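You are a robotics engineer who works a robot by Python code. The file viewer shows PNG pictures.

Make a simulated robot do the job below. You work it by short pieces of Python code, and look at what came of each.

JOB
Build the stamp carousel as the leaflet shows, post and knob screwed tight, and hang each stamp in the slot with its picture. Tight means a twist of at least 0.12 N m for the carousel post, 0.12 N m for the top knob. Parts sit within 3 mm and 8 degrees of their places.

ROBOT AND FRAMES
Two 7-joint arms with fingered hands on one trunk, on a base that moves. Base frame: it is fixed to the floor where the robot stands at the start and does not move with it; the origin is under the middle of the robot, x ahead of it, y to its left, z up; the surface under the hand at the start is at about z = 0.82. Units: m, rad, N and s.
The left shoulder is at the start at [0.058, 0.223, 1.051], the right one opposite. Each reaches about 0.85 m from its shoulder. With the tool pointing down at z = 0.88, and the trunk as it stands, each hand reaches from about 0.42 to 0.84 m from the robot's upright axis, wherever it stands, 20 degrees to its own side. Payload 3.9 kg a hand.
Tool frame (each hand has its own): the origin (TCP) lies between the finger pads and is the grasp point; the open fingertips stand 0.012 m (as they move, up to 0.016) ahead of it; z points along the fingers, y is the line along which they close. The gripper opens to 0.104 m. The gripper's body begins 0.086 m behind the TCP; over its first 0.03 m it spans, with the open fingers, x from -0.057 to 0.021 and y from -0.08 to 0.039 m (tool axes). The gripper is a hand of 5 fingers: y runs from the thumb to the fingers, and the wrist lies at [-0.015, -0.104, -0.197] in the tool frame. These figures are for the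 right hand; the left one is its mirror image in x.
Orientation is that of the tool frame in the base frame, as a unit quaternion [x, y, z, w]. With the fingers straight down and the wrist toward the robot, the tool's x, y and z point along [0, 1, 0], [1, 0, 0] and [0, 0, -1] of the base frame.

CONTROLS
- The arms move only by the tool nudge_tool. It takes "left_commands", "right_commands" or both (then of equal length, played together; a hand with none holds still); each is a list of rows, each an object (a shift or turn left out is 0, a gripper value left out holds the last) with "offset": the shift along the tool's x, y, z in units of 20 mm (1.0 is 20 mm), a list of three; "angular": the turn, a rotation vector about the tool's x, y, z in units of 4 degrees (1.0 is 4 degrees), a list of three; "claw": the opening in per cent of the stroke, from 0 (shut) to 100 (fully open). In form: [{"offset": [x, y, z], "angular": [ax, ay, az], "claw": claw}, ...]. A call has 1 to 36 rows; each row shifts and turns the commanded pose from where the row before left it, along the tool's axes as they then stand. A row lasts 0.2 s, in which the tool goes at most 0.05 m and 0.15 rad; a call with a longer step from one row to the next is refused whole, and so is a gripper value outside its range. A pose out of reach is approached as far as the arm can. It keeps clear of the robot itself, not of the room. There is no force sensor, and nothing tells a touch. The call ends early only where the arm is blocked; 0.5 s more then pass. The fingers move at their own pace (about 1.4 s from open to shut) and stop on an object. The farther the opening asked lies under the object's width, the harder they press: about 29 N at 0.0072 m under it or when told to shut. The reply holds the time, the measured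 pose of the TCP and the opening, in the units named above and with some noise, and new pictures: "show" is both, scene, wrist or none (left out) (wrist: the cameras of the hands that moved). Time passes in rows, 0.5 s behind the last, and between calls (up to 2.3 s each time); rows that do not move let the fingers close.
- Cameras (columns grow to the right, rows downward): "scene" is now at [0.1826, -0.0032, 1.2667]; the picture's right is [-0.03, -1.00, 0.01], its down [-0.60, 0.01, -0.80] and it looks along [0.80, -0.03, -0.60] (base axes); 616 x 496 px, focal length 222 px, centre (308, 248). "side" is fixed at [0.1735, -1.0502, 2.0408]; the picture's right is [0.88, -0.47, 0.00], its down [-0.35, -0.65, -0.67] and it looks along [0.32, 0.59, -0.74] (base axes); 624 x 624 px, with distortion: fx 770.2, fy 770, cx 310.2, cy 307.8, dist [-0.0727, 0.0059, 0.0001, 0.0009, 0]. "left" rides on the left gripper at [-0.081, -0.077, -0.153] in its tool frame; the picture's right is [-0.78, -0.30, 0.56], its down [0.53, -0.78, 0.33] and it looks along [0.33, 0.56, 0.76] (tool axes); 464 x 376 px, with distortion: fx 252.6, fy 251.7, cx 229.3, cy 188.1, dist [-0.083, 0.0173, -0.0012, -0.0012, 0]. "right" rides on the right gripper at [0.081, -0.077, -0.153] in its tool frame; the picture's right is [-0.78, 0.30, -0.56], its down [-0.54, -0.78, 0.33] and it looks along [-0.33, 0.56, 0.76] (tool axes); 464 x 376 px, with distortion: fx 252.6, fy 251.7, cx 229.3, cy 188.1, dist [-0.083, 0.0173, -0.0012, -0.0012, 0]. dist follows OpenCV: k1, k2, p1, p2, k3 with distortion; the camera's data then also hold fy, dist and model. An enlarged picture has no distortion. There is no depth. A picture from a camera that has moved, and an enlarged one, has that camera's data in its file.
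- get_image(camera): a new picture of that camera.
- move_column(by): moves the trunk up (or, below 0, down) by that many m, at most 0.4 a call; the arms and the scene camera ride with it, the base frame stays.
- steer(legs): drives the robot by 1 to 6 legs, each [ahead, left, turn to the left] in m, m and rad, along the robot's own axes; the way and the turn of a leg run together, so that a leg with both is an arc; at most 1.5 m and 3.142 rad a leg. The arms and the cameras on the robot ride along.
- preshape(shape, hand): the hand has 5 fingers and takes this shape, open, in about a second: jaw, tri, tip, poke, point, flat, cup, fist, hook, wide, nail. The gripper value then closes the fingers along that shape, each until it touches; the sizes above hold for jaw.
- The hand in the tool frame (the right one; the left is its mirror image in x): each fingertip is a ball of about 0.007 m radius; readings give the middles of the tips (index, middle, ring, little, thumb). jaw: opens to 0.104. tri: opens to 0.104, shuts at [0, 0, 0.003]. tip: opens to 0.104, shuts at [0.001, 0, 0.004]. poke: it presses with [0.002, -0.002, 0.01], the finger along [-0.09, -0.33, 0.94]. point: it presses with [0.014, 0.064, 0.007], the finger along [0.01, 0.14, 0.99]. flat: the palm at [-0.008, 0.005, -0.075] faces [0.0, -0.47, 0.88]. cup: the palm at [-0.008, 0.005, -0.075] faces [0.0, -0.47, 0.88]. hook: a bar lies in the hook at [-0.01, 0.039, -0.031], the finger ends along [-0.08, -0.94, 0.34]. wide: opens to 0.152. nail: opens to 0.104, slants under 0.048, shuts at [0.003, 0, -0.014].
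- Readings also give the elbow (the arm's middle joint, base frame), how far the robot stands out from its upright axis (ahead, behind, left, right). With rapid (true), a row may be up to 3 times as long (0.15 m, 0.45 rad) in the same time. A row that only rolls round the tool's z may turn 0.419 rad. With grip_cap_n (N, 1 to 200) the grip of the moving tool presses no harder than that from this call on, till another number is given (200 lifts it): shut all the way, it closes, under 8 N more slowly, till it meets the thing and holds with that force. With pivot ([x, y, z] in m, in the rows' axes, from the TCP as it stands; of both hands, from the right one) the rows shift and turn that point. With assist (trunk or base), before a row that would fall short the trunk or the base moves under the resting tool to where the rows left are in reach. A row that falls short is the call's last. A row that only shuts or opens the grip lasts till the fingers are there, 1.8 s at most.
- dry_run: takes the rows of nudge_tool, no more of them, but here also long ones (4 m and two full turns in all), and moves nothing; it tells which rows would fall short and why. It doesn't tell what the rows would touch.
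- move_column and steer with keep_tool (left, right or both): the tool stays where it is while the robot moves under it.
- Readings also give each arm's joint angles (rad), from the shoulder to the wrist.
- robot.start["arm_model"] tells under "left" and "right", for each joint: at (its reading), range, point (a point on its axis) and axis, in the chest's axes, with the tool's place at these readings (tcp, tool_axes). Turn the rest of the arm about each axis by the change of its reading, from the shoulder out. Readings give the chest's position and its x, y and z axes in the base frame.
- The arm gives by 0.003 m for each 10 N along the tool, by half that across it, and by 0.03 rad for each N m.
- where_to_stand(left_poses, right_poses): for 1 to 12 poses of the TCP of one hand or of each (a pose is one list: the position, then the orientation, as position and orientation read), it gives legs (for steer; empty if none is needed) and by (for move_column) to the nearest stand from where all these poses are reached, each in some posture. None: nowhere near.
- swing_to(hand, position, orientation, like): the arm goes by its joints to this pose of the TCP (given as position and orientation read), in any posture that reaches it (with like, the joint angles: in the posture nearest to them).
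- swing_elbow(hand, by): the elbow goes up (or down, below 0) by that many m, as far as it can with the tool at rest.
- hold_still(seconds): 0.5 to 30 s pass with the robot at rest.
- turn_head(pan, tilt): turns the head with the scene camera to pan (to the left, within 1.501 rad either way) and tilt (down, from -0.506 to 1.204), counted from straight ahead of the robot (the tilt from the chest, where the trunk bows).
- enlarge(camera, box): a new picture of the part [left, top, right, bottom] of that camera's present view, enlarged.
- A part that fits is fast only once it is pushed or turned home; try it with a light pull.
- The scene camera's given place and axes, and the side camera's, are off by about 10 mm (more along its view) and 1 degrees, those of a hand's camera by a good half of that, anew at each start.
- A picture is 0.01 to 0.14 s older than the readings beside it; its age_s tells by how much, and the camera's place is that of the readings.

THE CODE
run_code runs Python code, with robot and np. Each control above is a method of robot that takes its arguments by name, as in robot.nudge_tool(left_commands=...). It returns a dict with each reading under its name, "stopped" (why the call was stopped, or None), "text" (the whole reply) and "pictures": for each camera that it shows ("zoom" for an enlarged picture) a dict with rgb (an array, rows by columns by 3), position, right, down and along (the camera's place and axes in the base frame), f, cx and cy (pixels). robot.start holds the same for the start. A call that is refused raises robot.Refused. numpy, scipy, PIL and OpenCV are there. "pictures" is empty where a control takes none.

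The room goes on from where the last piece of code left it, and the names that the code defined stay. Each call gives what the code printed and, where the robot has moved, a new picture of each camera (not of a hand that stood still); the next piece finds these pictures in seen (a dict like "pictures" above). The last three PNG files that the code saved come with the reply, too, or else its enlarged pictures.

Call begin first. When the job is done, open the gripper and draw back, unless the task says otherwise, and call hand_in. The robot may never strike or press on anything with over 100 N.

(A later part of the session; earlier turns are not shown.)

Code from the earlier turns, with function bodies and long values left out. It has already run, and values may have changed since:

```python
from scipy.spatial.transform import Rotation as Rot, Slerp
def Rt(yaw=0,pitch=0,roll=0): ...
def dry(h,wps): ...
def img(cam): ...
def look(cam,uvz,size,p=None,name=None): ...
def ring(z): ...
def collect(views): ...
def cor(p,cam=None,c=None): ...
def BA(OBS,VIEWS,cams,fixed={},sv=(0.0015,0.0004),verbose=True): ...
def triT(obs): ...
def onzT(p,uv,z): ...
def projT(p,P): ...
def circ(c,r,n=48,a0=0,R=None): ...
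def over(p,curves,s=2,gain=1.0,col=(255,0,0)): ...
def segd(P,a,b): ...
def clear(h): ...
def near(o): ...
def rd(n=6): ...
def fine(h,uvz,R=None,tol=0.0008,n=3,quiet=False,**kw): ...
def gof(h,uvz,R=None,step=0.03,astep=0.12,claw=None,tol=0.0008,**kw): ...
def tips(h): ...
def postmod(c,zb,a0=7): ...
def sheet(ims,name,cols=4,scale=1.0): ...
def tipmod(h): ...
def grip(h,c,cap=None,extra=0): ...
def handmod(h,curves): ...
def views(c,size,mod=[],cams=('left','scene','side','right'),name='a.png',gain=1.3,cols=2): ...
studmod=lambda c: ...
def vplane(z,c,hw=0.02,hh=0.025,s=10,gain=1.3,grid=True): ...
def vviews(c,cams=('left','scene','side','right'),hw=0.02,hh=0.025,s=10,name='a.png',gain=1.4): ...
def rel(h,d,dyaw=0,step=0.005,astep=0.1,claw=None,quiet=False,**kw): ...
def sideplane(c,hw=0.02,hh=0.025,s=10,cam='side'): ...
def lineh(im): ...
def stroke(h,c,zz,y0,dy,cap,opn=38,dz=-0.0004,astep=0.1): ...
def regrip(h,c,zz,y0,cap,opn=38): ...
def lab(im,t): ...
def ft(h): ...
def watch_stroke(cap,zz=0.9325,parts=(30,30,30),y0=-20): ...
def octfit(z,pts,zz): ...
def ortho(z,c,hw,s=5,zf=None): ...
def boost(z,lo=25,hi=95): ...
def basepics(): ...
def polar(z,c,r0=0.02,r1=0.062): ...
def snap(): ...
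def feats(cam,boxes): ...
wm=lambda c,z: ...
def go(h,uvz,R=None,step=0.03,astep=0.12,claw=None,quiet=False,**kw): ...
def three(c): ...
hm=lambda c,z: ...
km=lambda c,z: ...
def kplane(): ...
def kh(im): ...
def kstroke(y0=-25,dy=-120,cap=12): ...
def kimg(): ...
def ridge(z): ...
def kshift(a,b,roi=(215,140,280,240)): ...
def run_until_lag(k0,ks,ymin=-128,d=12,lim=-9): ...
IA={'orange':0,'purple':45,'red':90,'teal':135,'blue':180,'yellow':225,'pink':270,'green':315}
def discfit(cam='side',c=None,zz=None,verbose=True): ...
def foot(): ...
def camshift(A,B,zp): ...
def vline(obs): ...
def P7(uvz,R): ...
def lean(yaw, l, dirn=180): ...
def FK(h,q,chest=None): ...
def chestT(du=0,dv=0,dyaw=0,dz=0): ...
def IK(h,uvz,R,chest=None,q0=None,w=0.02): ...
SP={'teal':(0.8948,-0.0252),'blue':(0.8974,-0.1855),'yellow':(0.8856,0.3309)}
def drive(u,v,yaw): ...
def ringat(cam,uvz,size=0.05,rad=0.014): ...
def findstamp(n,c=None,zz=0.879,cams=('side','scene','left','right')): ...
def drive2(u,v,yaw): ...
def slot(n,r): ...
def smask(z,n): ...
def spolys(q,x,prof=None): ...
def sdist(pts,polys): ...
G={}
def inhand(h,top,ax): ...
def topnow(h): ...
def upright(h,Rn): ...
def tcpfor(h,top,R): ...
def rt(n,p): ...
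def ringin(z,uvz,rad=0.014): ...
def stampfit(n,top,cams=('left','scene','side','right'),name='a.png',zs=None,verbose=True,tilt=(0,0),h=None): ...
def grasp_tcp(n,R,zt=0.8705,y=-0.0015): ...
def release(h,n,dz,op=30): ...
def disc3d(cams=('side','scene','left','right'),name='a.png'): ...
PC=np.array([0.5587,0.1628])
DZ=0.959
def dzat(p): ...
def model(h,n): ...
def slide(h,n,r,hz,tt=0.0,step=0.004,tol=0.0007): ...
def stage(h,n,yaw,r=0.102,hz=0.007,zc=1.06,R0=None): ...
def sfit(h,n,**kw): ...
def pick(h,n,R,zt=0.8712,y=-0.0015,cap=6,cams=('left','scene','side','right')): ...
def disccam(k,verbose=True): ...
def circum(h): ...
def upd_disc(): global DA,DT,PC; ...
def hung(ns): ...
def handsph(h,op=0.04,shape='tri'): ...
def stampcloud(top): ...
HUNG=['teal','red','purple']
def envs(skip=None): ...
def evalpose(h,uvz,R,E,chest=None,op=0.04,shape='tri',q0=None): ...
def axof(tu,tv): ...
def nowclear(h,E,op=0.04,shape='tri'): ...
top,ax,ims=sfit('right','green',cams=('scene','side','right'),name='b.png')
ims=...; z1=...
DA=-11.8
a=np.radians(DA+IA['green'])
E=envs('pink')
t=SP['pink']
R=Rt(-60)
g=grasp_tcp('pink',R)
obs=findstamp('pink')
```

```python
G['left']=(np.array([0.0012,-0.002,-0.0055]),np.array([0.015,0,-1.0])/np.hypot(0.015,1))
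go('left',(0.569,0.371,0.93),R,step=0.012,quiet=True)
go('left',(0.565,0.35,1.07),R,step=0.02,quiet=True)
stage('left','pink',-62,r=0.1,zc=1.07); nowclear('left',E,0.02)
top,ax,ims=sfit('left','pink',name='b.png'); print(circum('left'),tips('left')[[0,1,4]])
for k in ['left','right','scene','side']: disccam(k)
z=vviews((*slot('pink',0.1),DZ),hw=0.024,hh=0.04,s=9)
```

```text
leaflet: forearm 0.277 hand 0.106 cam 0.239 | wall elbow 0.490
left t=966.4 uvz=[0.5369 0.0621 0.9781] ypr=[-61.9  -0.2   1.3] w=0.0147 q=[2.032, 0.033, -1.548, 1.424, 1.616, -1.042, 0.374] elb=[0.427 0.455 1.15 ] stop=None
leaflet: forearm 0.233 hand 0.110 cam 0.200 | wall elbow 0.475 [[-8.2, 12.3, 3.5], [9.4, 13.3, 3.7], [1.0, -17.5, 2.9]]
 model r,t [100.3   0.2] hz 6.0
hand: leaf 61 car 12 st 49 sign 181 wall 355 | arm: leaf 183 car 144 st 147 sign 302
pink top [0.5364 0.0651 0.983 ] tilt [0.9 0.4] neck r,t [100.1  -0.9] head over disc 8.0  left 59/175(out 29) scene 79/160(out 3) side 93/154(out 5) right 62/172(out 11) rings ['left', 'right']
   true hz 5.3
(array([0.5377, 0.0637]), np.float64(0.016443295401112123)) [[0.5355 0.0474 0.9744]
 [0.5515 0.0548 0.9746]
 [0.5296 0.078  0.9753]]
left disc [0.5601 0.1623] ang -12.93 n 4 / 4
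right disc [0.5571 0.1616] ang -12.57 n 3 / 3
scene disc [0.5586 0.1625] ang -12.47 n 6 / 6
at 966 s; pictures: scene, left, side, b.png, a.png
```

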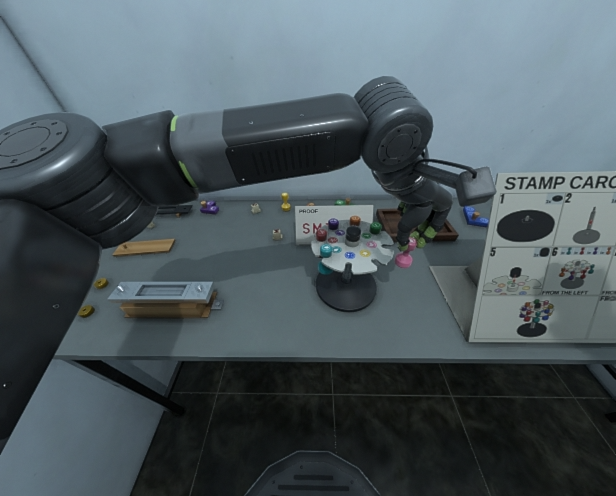

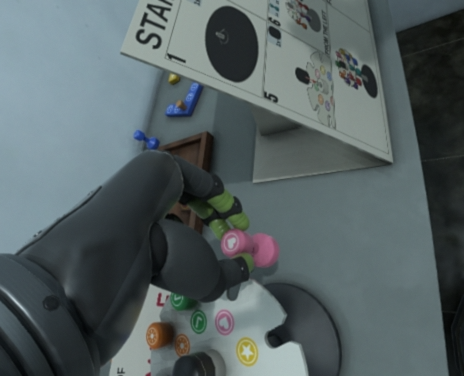

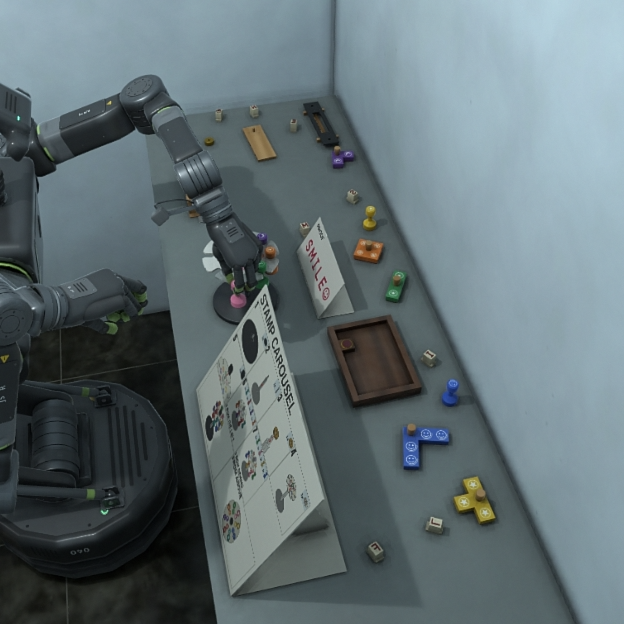

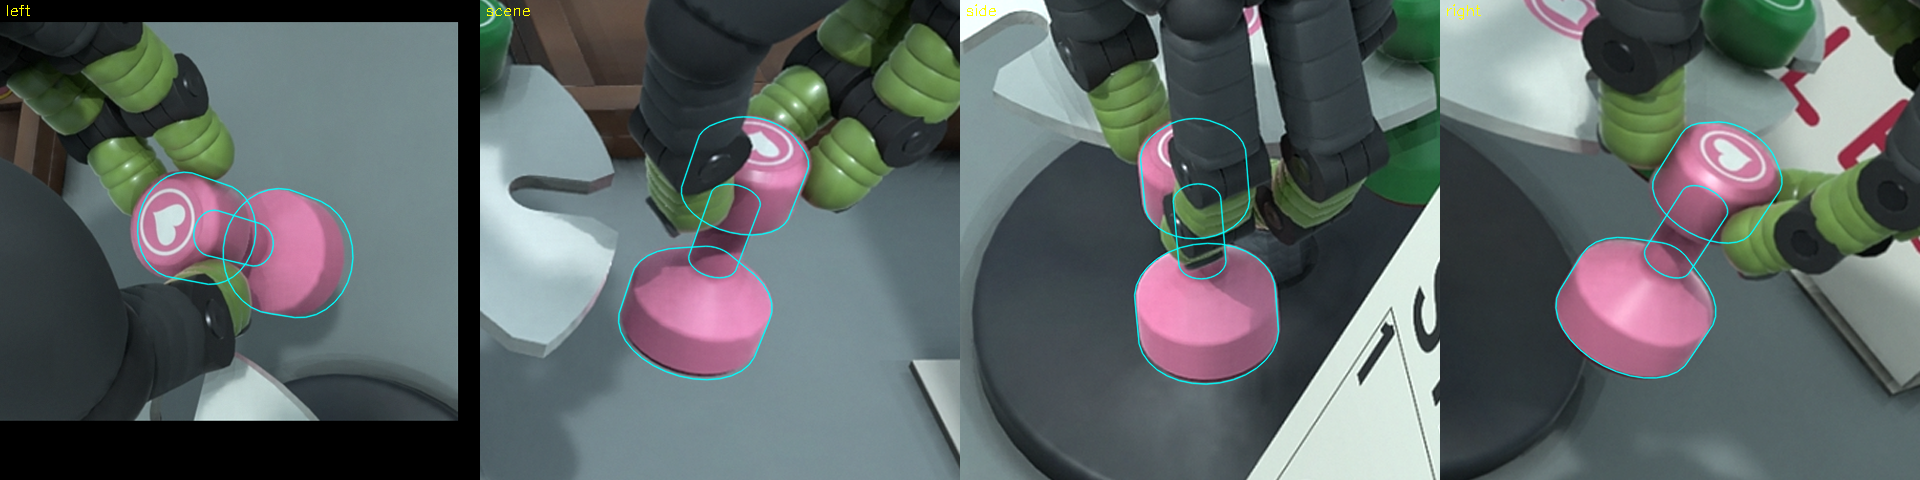

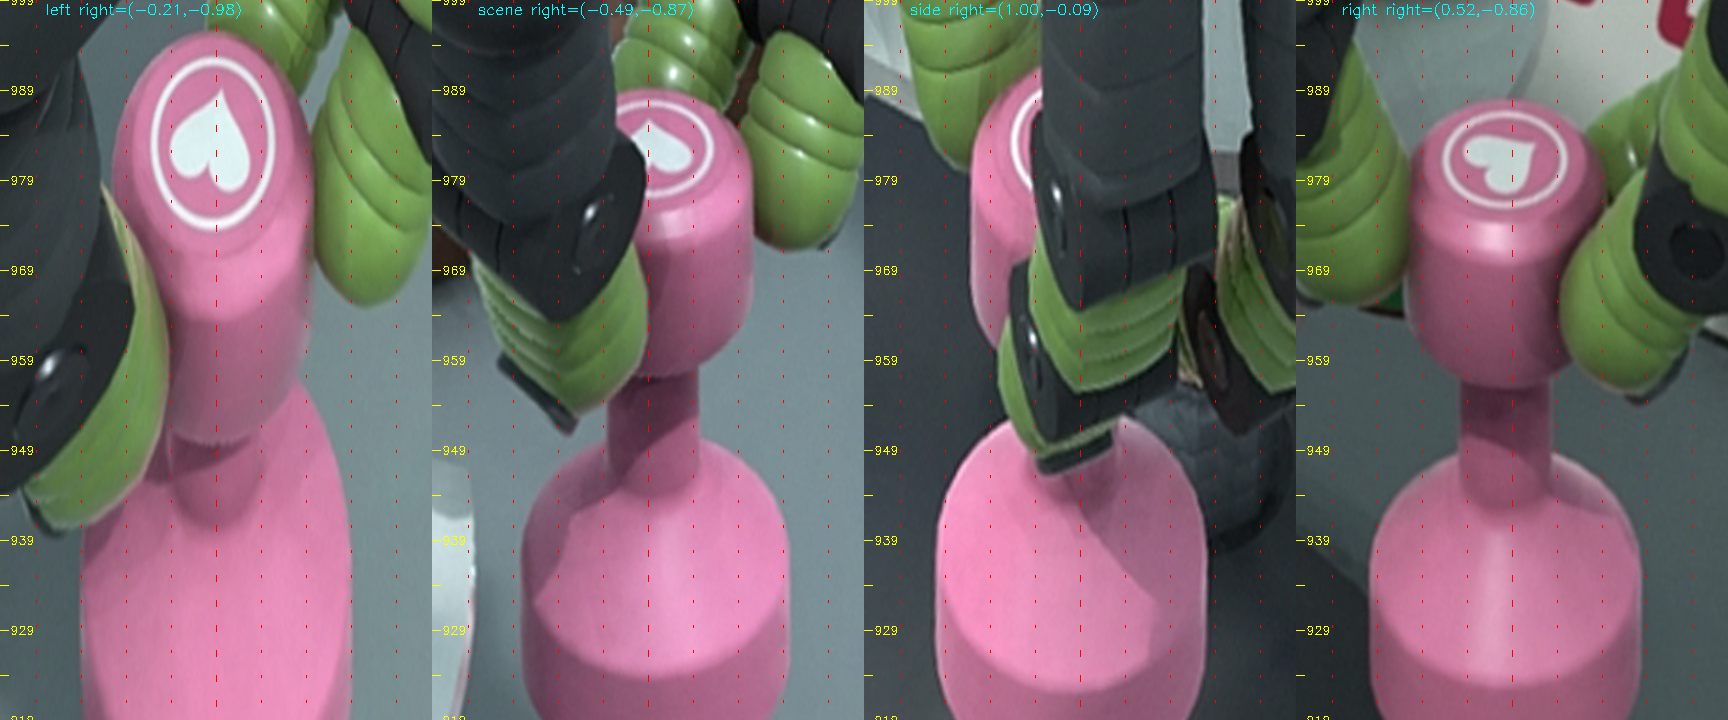

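```python
def twostep(h,n,hz,tt,r2=0.059,cams=('scene','side')):
    ims=[]
    slide(h,n,0.074,hz,tt=tt,step=0.004)
    for k in cams:
        z=look(k,(*slot(n,0.074),DZ),0.08); ims.append(vplane(z,(*slot(n,0.074),DZ),0.028,0.03,8,1.4))
    a=disccam('scene') or disccam('side')
    if a is not None and abs(a[1]-DA)<2.5:
        slide(h,n,r2,hz,tt=tt,step=0.003)
        for k in cams:
            z=look(k,(*slot(n,0.06),DZ),0.08); ims.append(vplane(z,(*slot(n,0.06),DZ),0.028,0.03,8,1.4))
        disccam('scene');disccam(h)
    sheet(ims,'a.png',len(cams)); print(ft(h),circum(h),tips(h)[[0,1,4]])
twostep('left','pink',0.0068,0.001,cams=('left','scene','side','right'))
```

```text
left t=970.3 uvz=[0.5434 0.0872 0.9786] ypr=[-62.2   0.3   0.8] w=0.0147 q=[2.004, 0.108, -1.543, 1.473, 1.623, -1.031, 0.337] elb=[0.426 0.483 1.145] stop=None
 model r,t [74.6  1. ] hz 7.1
scene disc [0.5584 0.1626] ang -12.51 n 7 / 7
left t=973.7 uvz=[0.5457 0.1031 0.9789] ypr=[-62.   -0.1   0.8] w=0.0155 q=[1.998, 0.15, -1.538, 1.503, 1.623, -1.044, 0.326] elb=[0.43  0.495 1.144] stop=None
 model r,t [58.4 -0.3] hz 7.9
scene disc [0.5586 0.1625] ang -12.76 n 5 / 5
left disc [0.5591 0.1633] ang -12.77 n 4 / 4
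[[-8.2, 12.3, 3.5], [9.4, 13.3, 3.7], [1.0, -17.5, 2.9]] (array([0.5464, 0.1048]), np.float64(0.016443762822449456)) [[0.5442 0.0885 0.9753]
 [0.5603 0.0958 0.9753]
 [0.5384 0.1191 0.9761]]
at 974 s; pictures: scene, left, side, a.png
```

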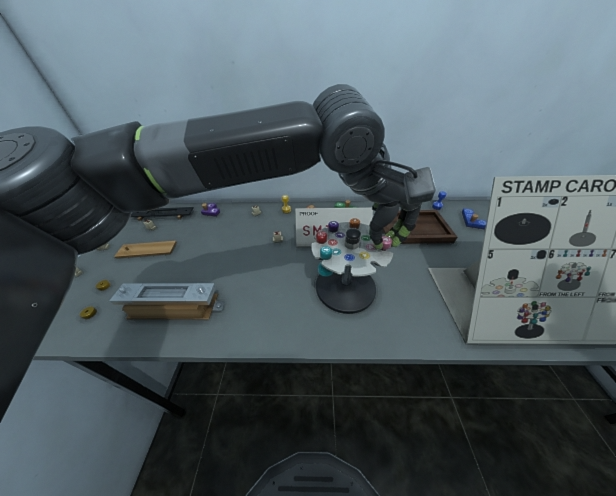

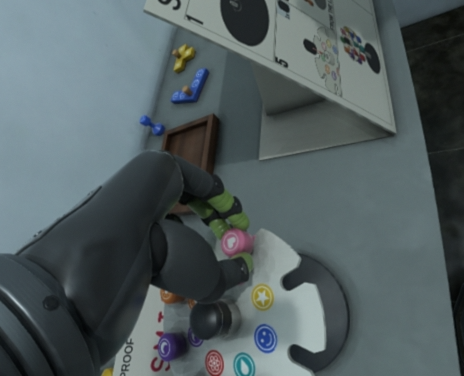

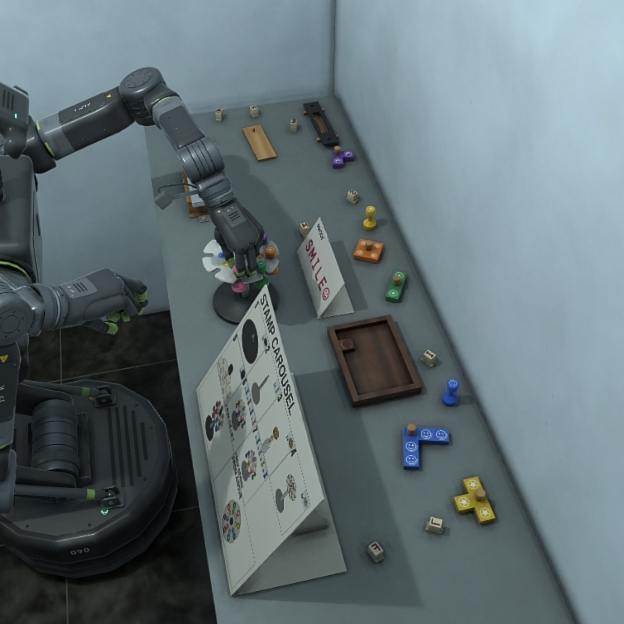

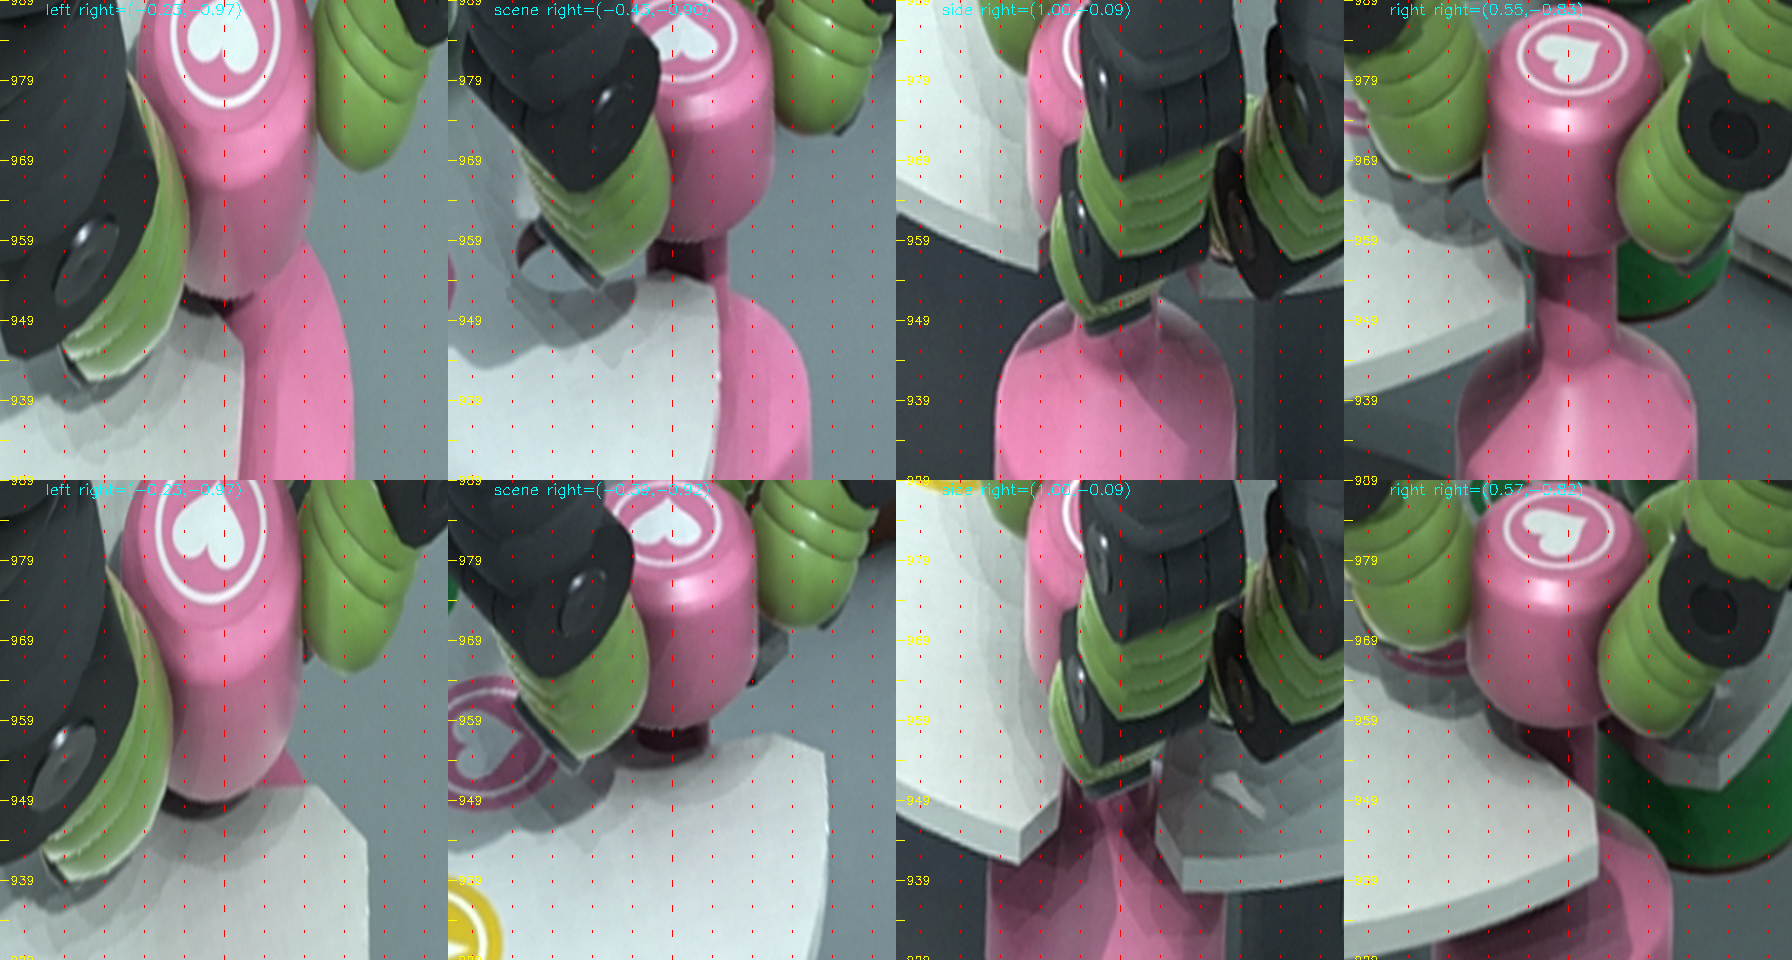

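```python
release('left','pink',0.0055)
go('left',(0.56,0.20,1.08),Rt(-65),quiet=True)
go('left',(0.62,0.36,1.09),Rt(-70,0,10))
HUNG.append('pink')
upd_disc(); hung(HUNG)
zs=views((*PC,0.95),0.17)
E=envs('yellow')
for du,dv in [(0,0),(0.04,0),(0.07,0),(0.1,0)]:
    c=chestT(du,dv)
    for l in (15,20):
        RY=lean(-90,l)
        print(du,l,'pick',evalpose('left',(*SP['yellow'],0.875),RY,E,c),'| up',evalpose('left',(SP['yellow'][0]-0.02,SP['yellow'][1],1.0),RY,E,c),'| place',[evalpose('left',(*slot('yellow',r_),0.977),Rot.from_euler('z',-17,degrees=True)*RY,E,c,op=0.03) for r_ in (0.106,0.06)])
```

```text
tips z [0.97   0.97   0.9708]
[[-9.0, 23.4, 3.6], [9.2, 23.2, 4.0], [-0.1, -23.4, 3.1]]
left t=979.7 uvz=[0.5433 0.1006 1.0518] ypr=[-62.   -0.1   0.8] w=0.0324 q=[2.112, 0.115, -1.45, 1.384, 1.745, -1.166, 0.257] elb=[0.415 0.486 1.177] stop=None
left t=983.1 uvz=[0.6216 0.3591 1.0891] ypr=[-69.8   0.2   9.6] w=0.0324 q=[2.047, 0.627, -1.326, 1.391, 1.869, -1.372, -0.422] elb=[0.371 0.637 1.148] stop=None
disc3d c [0.5591 0.1626 0.9578] ang -12.99 tilt [0.2  0.04] inl 19 / 21 {'left': [-0.8, -0.4], 'right': [-0.7, -2.1], 'scene': [-0.5, 0.3], 'side': [0.2, 0.2]}
side disc [0.5588 0.1617] ang -13.00 n 5 / 5
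scene disc [0.5581 0.1625] ang -13.02 n 6 / 6
teal side r61.0 t-1.0 | scene r59.3 t-1.2 | left r59.4 t-0.2
red side r60.7 t-0.8 | scene r59.7 t-2.2 | left r59.0 t-1.4
purple side r60.2 t1.3 | scene r60.5 t-0.4 | left r59.4 t-0.3 | right r60.5 t0.3
orange side r59.5 t0.8 | scene r60.9 t0.0 | left r60.1 t-0.6 | right r60.3 t0.9
green side r58.9 t1.1 | scene r60.4 t1.4 | left r60.3 t0.4 | right r59.3 t1.7
pink side r59.9 t-0.9 | scene r61.0 t0.6 | right r51.4 t5.5
0 15 pick ik 0.078 m0.09 wall 27 | up ik 0.071 m0.09 wall 47 | place ['ik 0.000 m0.61 car 11 st 55', 'ik 0.000 m0.66 car 5 st 17']
0 20 pick ik 0.067 m0.09 wall 31 | up ik 0.059 m0.09 wall 51 | place ['ik 0.000 m0.63 car 11 st 55', 'ik 0.000 m0.68 car 5 st 17']
0.04 15 pick ik 0.049 m0.09 wall 27 | up ik 0.043 m0.09 wall 47 | place ['ik 0.000 m0.62 car 11 st 55', 'ik 0.000 m0.68 car 5 st 17']
0.04 20 pick ik 0.037 m0.09 wall 31 | up ik 0.031 m0.09 wall 51 | place ['ik 0.000 m0.61 car 11 st 55', 'ik 0.000 m0.68 car 5 st 17']
0.07 15 pick ik 0.027 m0.09 wall 27 | up ik 0.022 m0.09 wall 47 | place ['ik 0.000 m0.58 car 11 st 55', 'ik 0.000 m0.64 car 5 st 17']
0.07 20 pick ik 0.015 m0.09 wall 31 | up ik 0.011 m0.09 wall 51 | place ['ik 0.000 m0.52 car 11 st 55', 'ik 0.000 m0.58 car 5 st 17']
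0.1 15 pick ik 0.006 m0.09 wall 27 | up ik 0.002 m0.10 wall 47 | place ['ik 0.000 m0.50 car 11 st 55', 'ik 0.000 m0.55 car 5 st 17']
0.1 20 pick ik 0.000 m0.43 wall 31 | up ik 0.000 m0.52 wall 51 | place ['ik 0.000 m0.44 car 11 st 55', 'ik 0.000 m0.49 car 5 st 17']
at 983 s; pictures: scene, left, side, a.png
```

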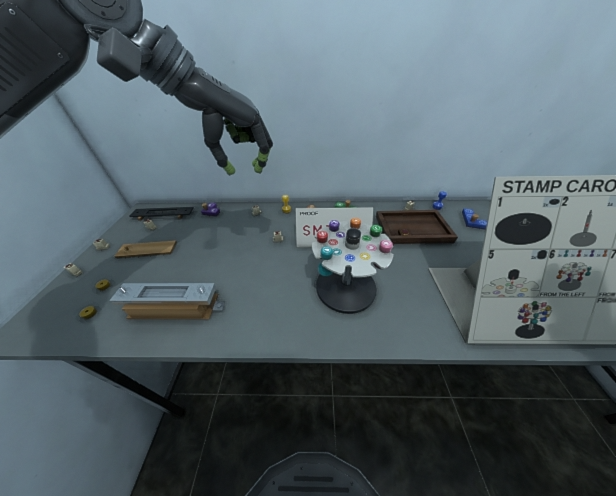

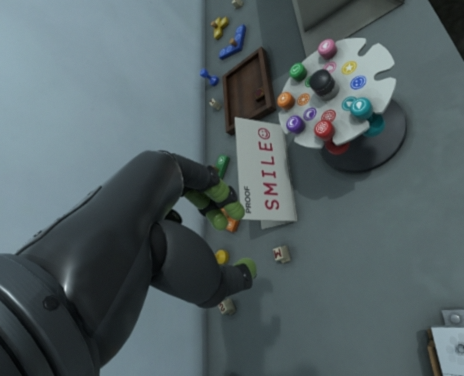

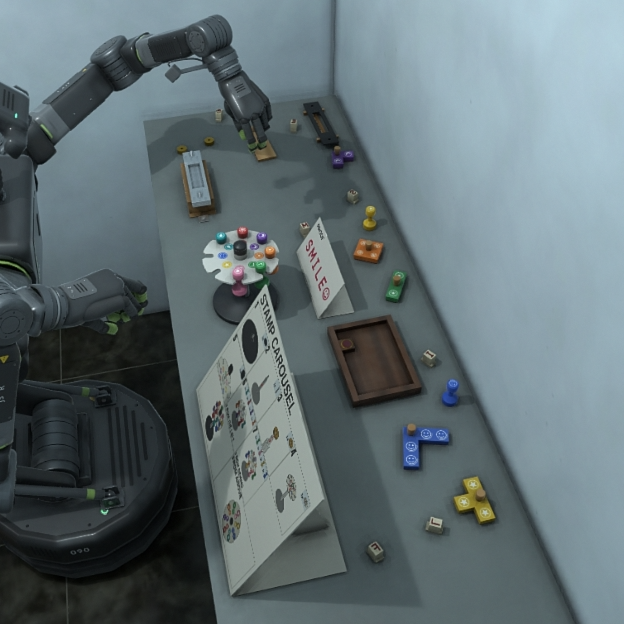

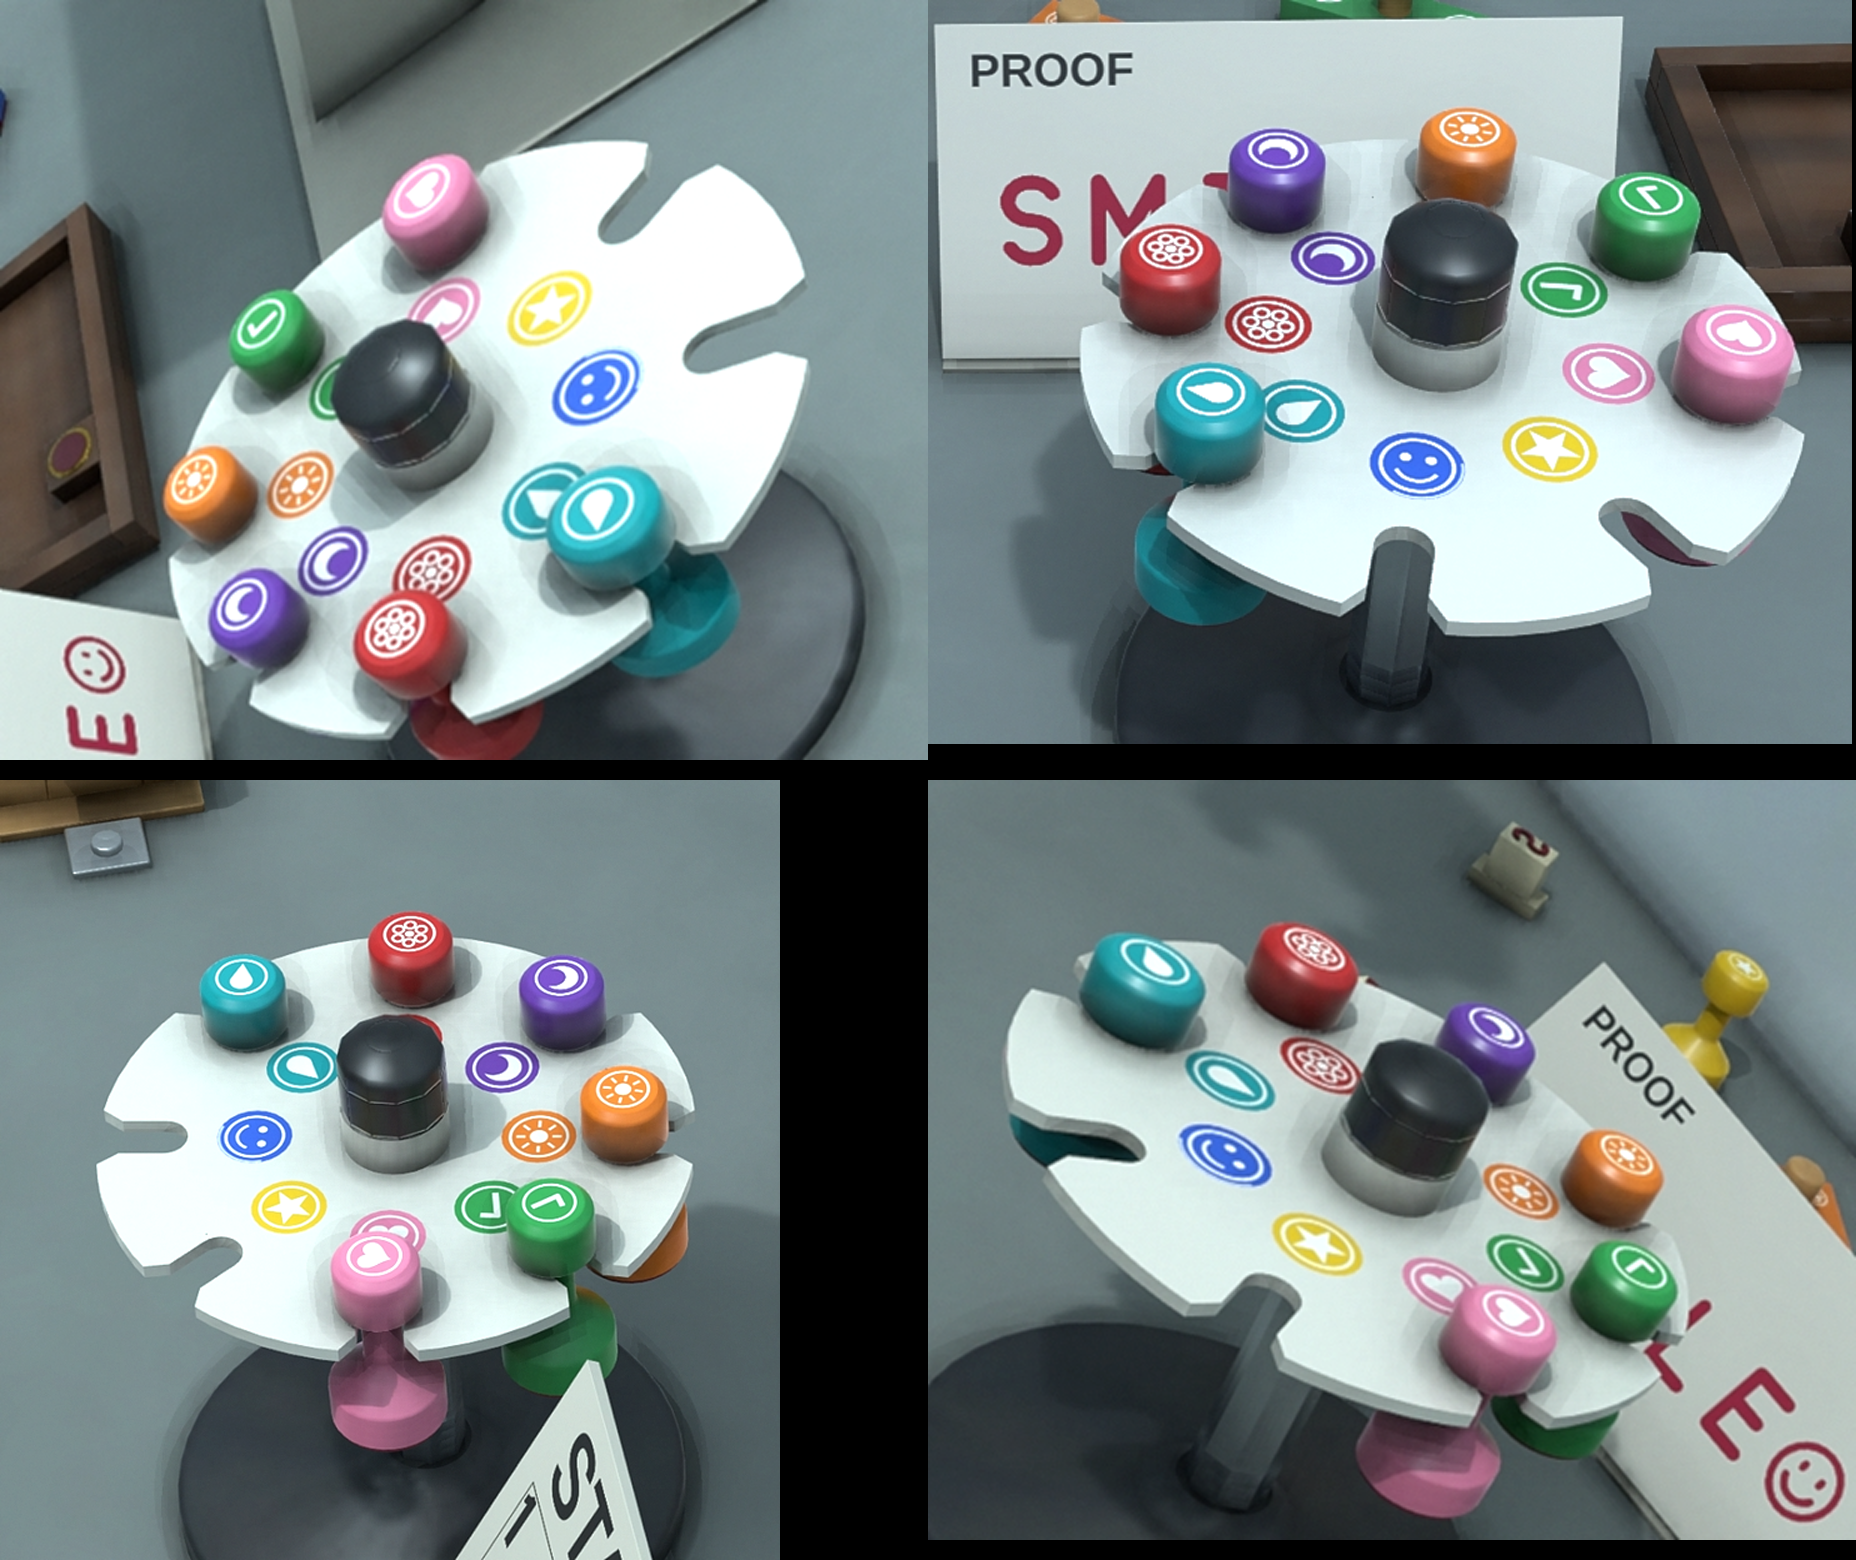

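```python
go('right',(0.29,-0.17,1.19),Rt(35,24),quiet=True)
drive2(0.183,0.24,0); print(clear('right'))
RY=lean(-90,19); t=SP['yellow']; g=grasp_tcp('yellow',RY,zt=0.8715,y=-0.002)
r=dry('left',[((0.84,t[1],1.03),RY),(g+[-0.012,0,0.06],RY),(g,RY)])
go('left',(0.84,t[1],1.03),RY,claw=40,quiet=True)
go('left',g+[-0.012,0,0.06],RY,step=0.02); nowclear('left',E)
obs=findstamp('yellow')
```

```text
drive [[0.12231062206254231, 0.00035138346828612985, 0.0]] None [0.1769 0.2406 0.    ] 0.30202687000701867
leaflet: forearm 0.292 hand 0.194 cam 0.383 | wall elbow 1.239
every row is in reach
left fingertips at the last pose, as now bent (base frame): [[0.926, 0.059, 0.869], [0.942, 0.054, 0.874], [0.946, 0.084, 0.935], [0.954, 0.083, 0.946], [0.946, 0.101, 0.872]]
left t=989.9 uvz=[0.8741 0.3295 0.9358] ypr=[-89.9  -0.3  19. ] w=0.0423 q=[1.737, 0.309, -1.271, 0.789, 1.824, -1.244, -1.255] elb=[0.547 0.548 1.066] stop=None
hand: leaf 407 car 223 st 232 sign 100 wall 42 | arm: leaf 484 car 248 st 251 sign 204
yellow side [0.8852 0.3314 0.879 ]
yellow scene [0.8858 0.3314 0.879 ]
yellow left [0.8847 0.3308 0.879 ]
yellow right [0.8849 0.331  0.879 ]
 tri (array([0.8849, 0.331 , 0.8793]), [0.0002, 0.0004, 0.0003, 0.0002])
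at 990 s; pictures: scene, right, left, side, 2599_zoom.png, 2601_zoom.png, 2603_zoom.png
```

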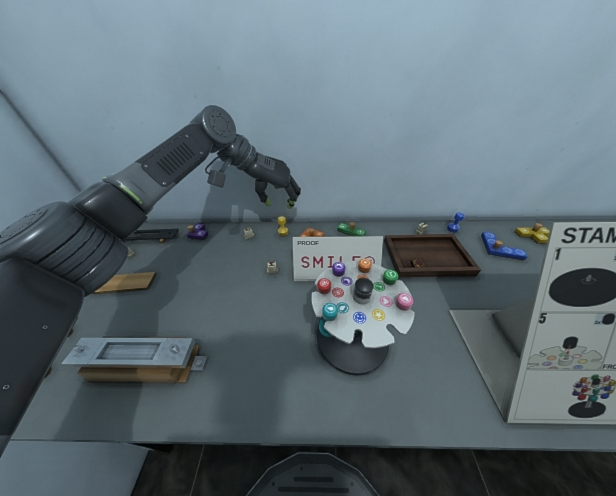

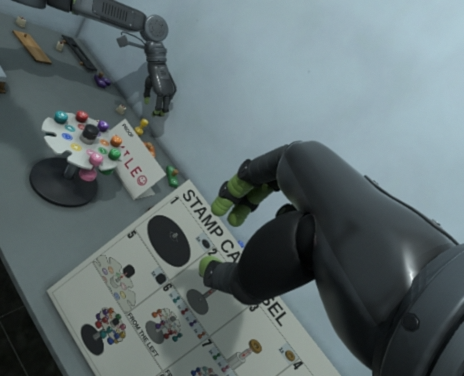

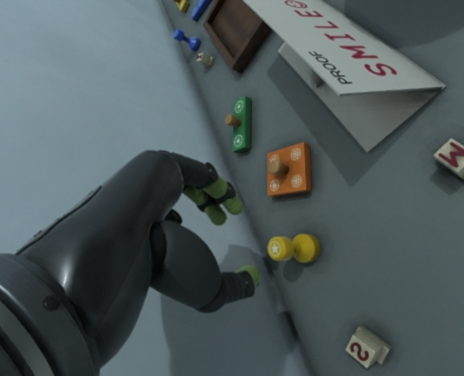

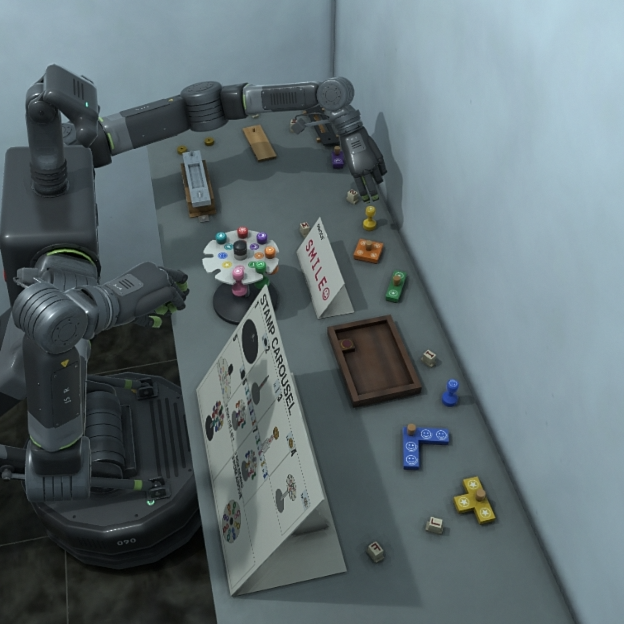

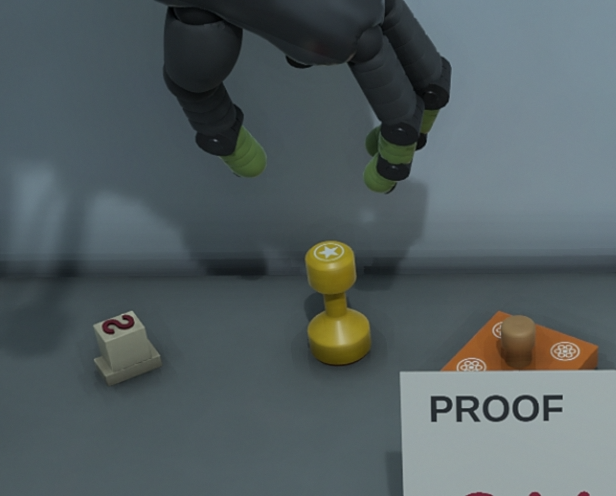

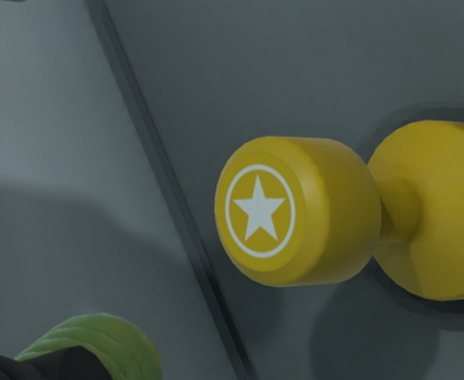

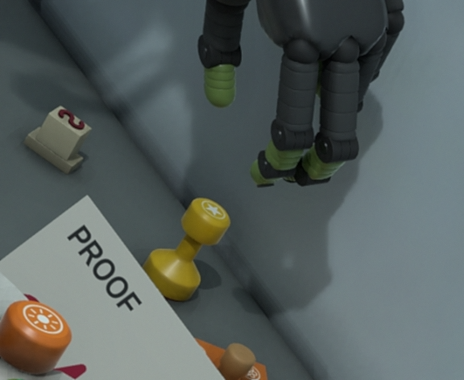

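```python
SP['yellow']=(0.8849,0.331)
pick('left','yellow',RY,zt=0.8712,y=-0.002); nowclear('left',E,0.02)
```

```text
left t=992.1 uvz=[0.8833 0.3294 0.894 ] ypr=[-89.9   0.2  18.9] w=0.0423 q=[1.689, 0.293, -1.257, 0.749, 1.812, -1.208, -1.307] elb=[0.55  0.544 1.04 ] stop=None
left t=995.1 uvz=[0.8837 0.3281 0.8771] ypr=[-90.   -0.   18.8] w=0.0423 q=[1.658, 0.291, -1.253, 0.756, 1.796, -1.189, -1.314] elb=[0.555 0.542 1.032] stop=None
[[0.8766, 0.3007, 0.8702], [0.8934, 0.3003, 0.8757], [0.885, 0.3567, 0.8745]]
grip left 0.0166 [[-0.0085, 0.0103, 0.0032], [0.0088, 0.0138, 0.0042], [-0.0008, -0.0195, 0.0033]]
left t=998.5 uvz=[0.8835 0.3269 0.8882] ypr=[-90.   -0.1  18.8] w=0.0151 q=[1.677, 0.286, -1.248, 0.749, 1.794, -1.206, -1.307] elb=[0.556 0.541 1.037] stop=None
[[-8.5, 10.3, 3.2], [8.8, 13.8, 4.2], [1.3, -18.7, 3.6]]
yellow top [0.8862 0.3296 0.8908] tilt [0.6 0.4] neck r,t [-366.4   31.7] head over disc -84.2  left 68/158(out 0) scene 90/169(out 1) side 69/173(out 0) right 163/267(out 7) rings ['left']
in hand [ 3.4 -2.7 -1.6] [ 0.333 -0.01  -0.943]
hand: leaf 411 car 212 st 223 sign 92 wall 32 | arm: leaf 482 car 232 st 237 sign 173
at 999 s; pictures: scene, left, side, a.png
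```

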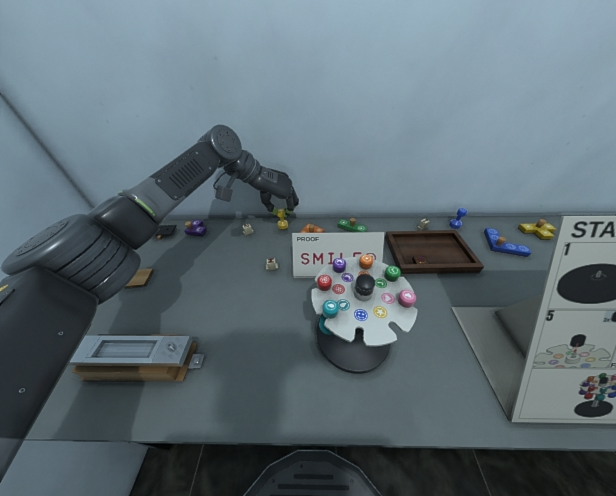

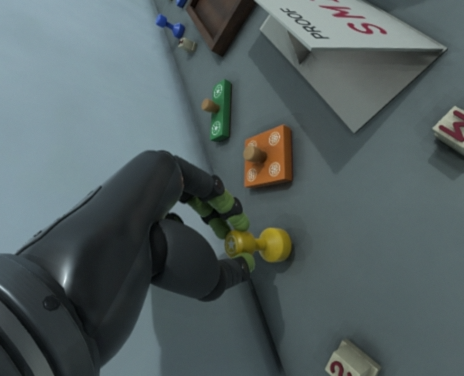

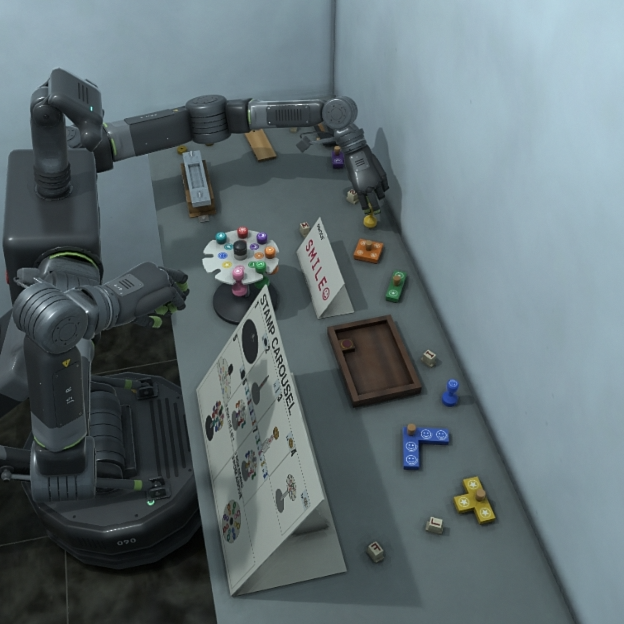

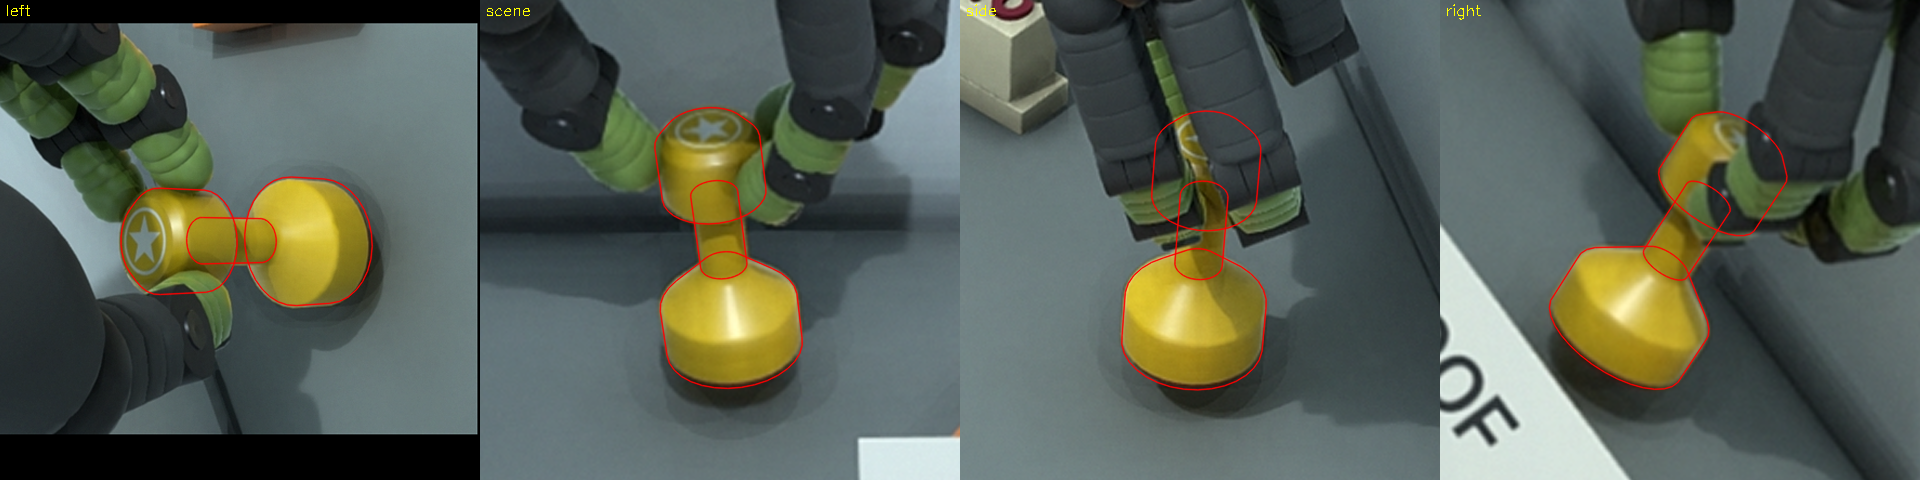

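```python
go('left',(0.877,0.33,0.93),RY,step=0.012,quiet=True)
go('left',(0.83,0.34,1.04),RY,step=0.018,quiet=True)
go('left',(0.70,0.33,1.075),RY,step=0.02); print(ft('left'))
drive2(0.08,0.23,0); print(ft('left'))
R0=Rot.from_euler('z',-17,degrees=True)*RY
stage('left','yellow',None,r=0.1,zc=1.07,R0=R0); nowclear('left',E,0.02)
top,ax,ims=sfit('left','yellow',name='b.png'); print(circum('left'),tips('left')[[0,1,4]])
for k in ['left','right','scene','side']: disccam(k)
z=vviews((*slot('yellow',0.1),DZ),hw=0.024,hh=0.04,s=9)
```

```text
left t=1004.6 uvz=[0.7012 0.3293 1.0753] ypr=[-90.2  -0.1  19.2] w=0.0138 q=[1.939, 0.654, -1.187, 1.592, 1.868, -1.358, -0.653] elb=[0.496 0.647 1.117] stop=None
[[-7.3, 12.0, 3.2], [8.8, 13.8, 4.2], [1.3, -18.7, 3.6]]
drive [[-0.0969044884967975, -0.010637594630777623, 0.0]] None [0.0765 0.2326 0.    ] 0.5312099880593482
[[-7.3, 12.0, 3.2], [8.8, 13.8, 4.2], [1.3, -18.7, 3.6]]
leaflet: forearm 0.338 hand 0.170 cam 0.346 | wall elbow 0.429
left t=1012.5 uvz=[0.4706 0.108  0.9797] ypr=[-107.2   -0.7   19.4] w=0.0138 q=[1.894, 0.251, -1.346, 1.861, 1.655, -1.08, -0.325] elb=[0.452 0.517 1.107] stop=None
leaflet: forearm 0.304 hand 0.157 cam 0.318 | wall elbow 0.413 [[-7.8, 11.3, 3.2], [8.8, 13.8, 4.2], [1.3, -18.7, 3.6]]
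 model r,t [99.4 -0.5] hz 7.0
hand: leaf 121 car 13 st 54 sign 261 wall 445 | arm: leaf 254 car 163 st 153 sign 319
yellow top [0.473  0.1083 0.9826] tilt [-2.5 -0.6] neck r,t [99.9  0.6] head over disc 7.6  left 101/198(out 0) scene 92/180(out 0) side 56/172(out 2) right 63/157(out 8) rings ['left', 'scene', 'side']
   true hz 7.2
(array([0.475 , 0.1088]), np.float64(0.01679242939201229)) [[0.4612 0.0992 0.974 ]
 [0.4758 0.092  0.9785]
 [0.4784 0.1252 0.977 ]]
left disc [0.5585 0.1625] ang -13.16 n 3 / 3
right disc [0.556  0.1604] ang -13.11 n 2 / 2
side disc [0.5588 0.1617] ang -13.02 n 5 / 5
at 1013 s; pictures: scene, right, left, side, b.png, a.png
```

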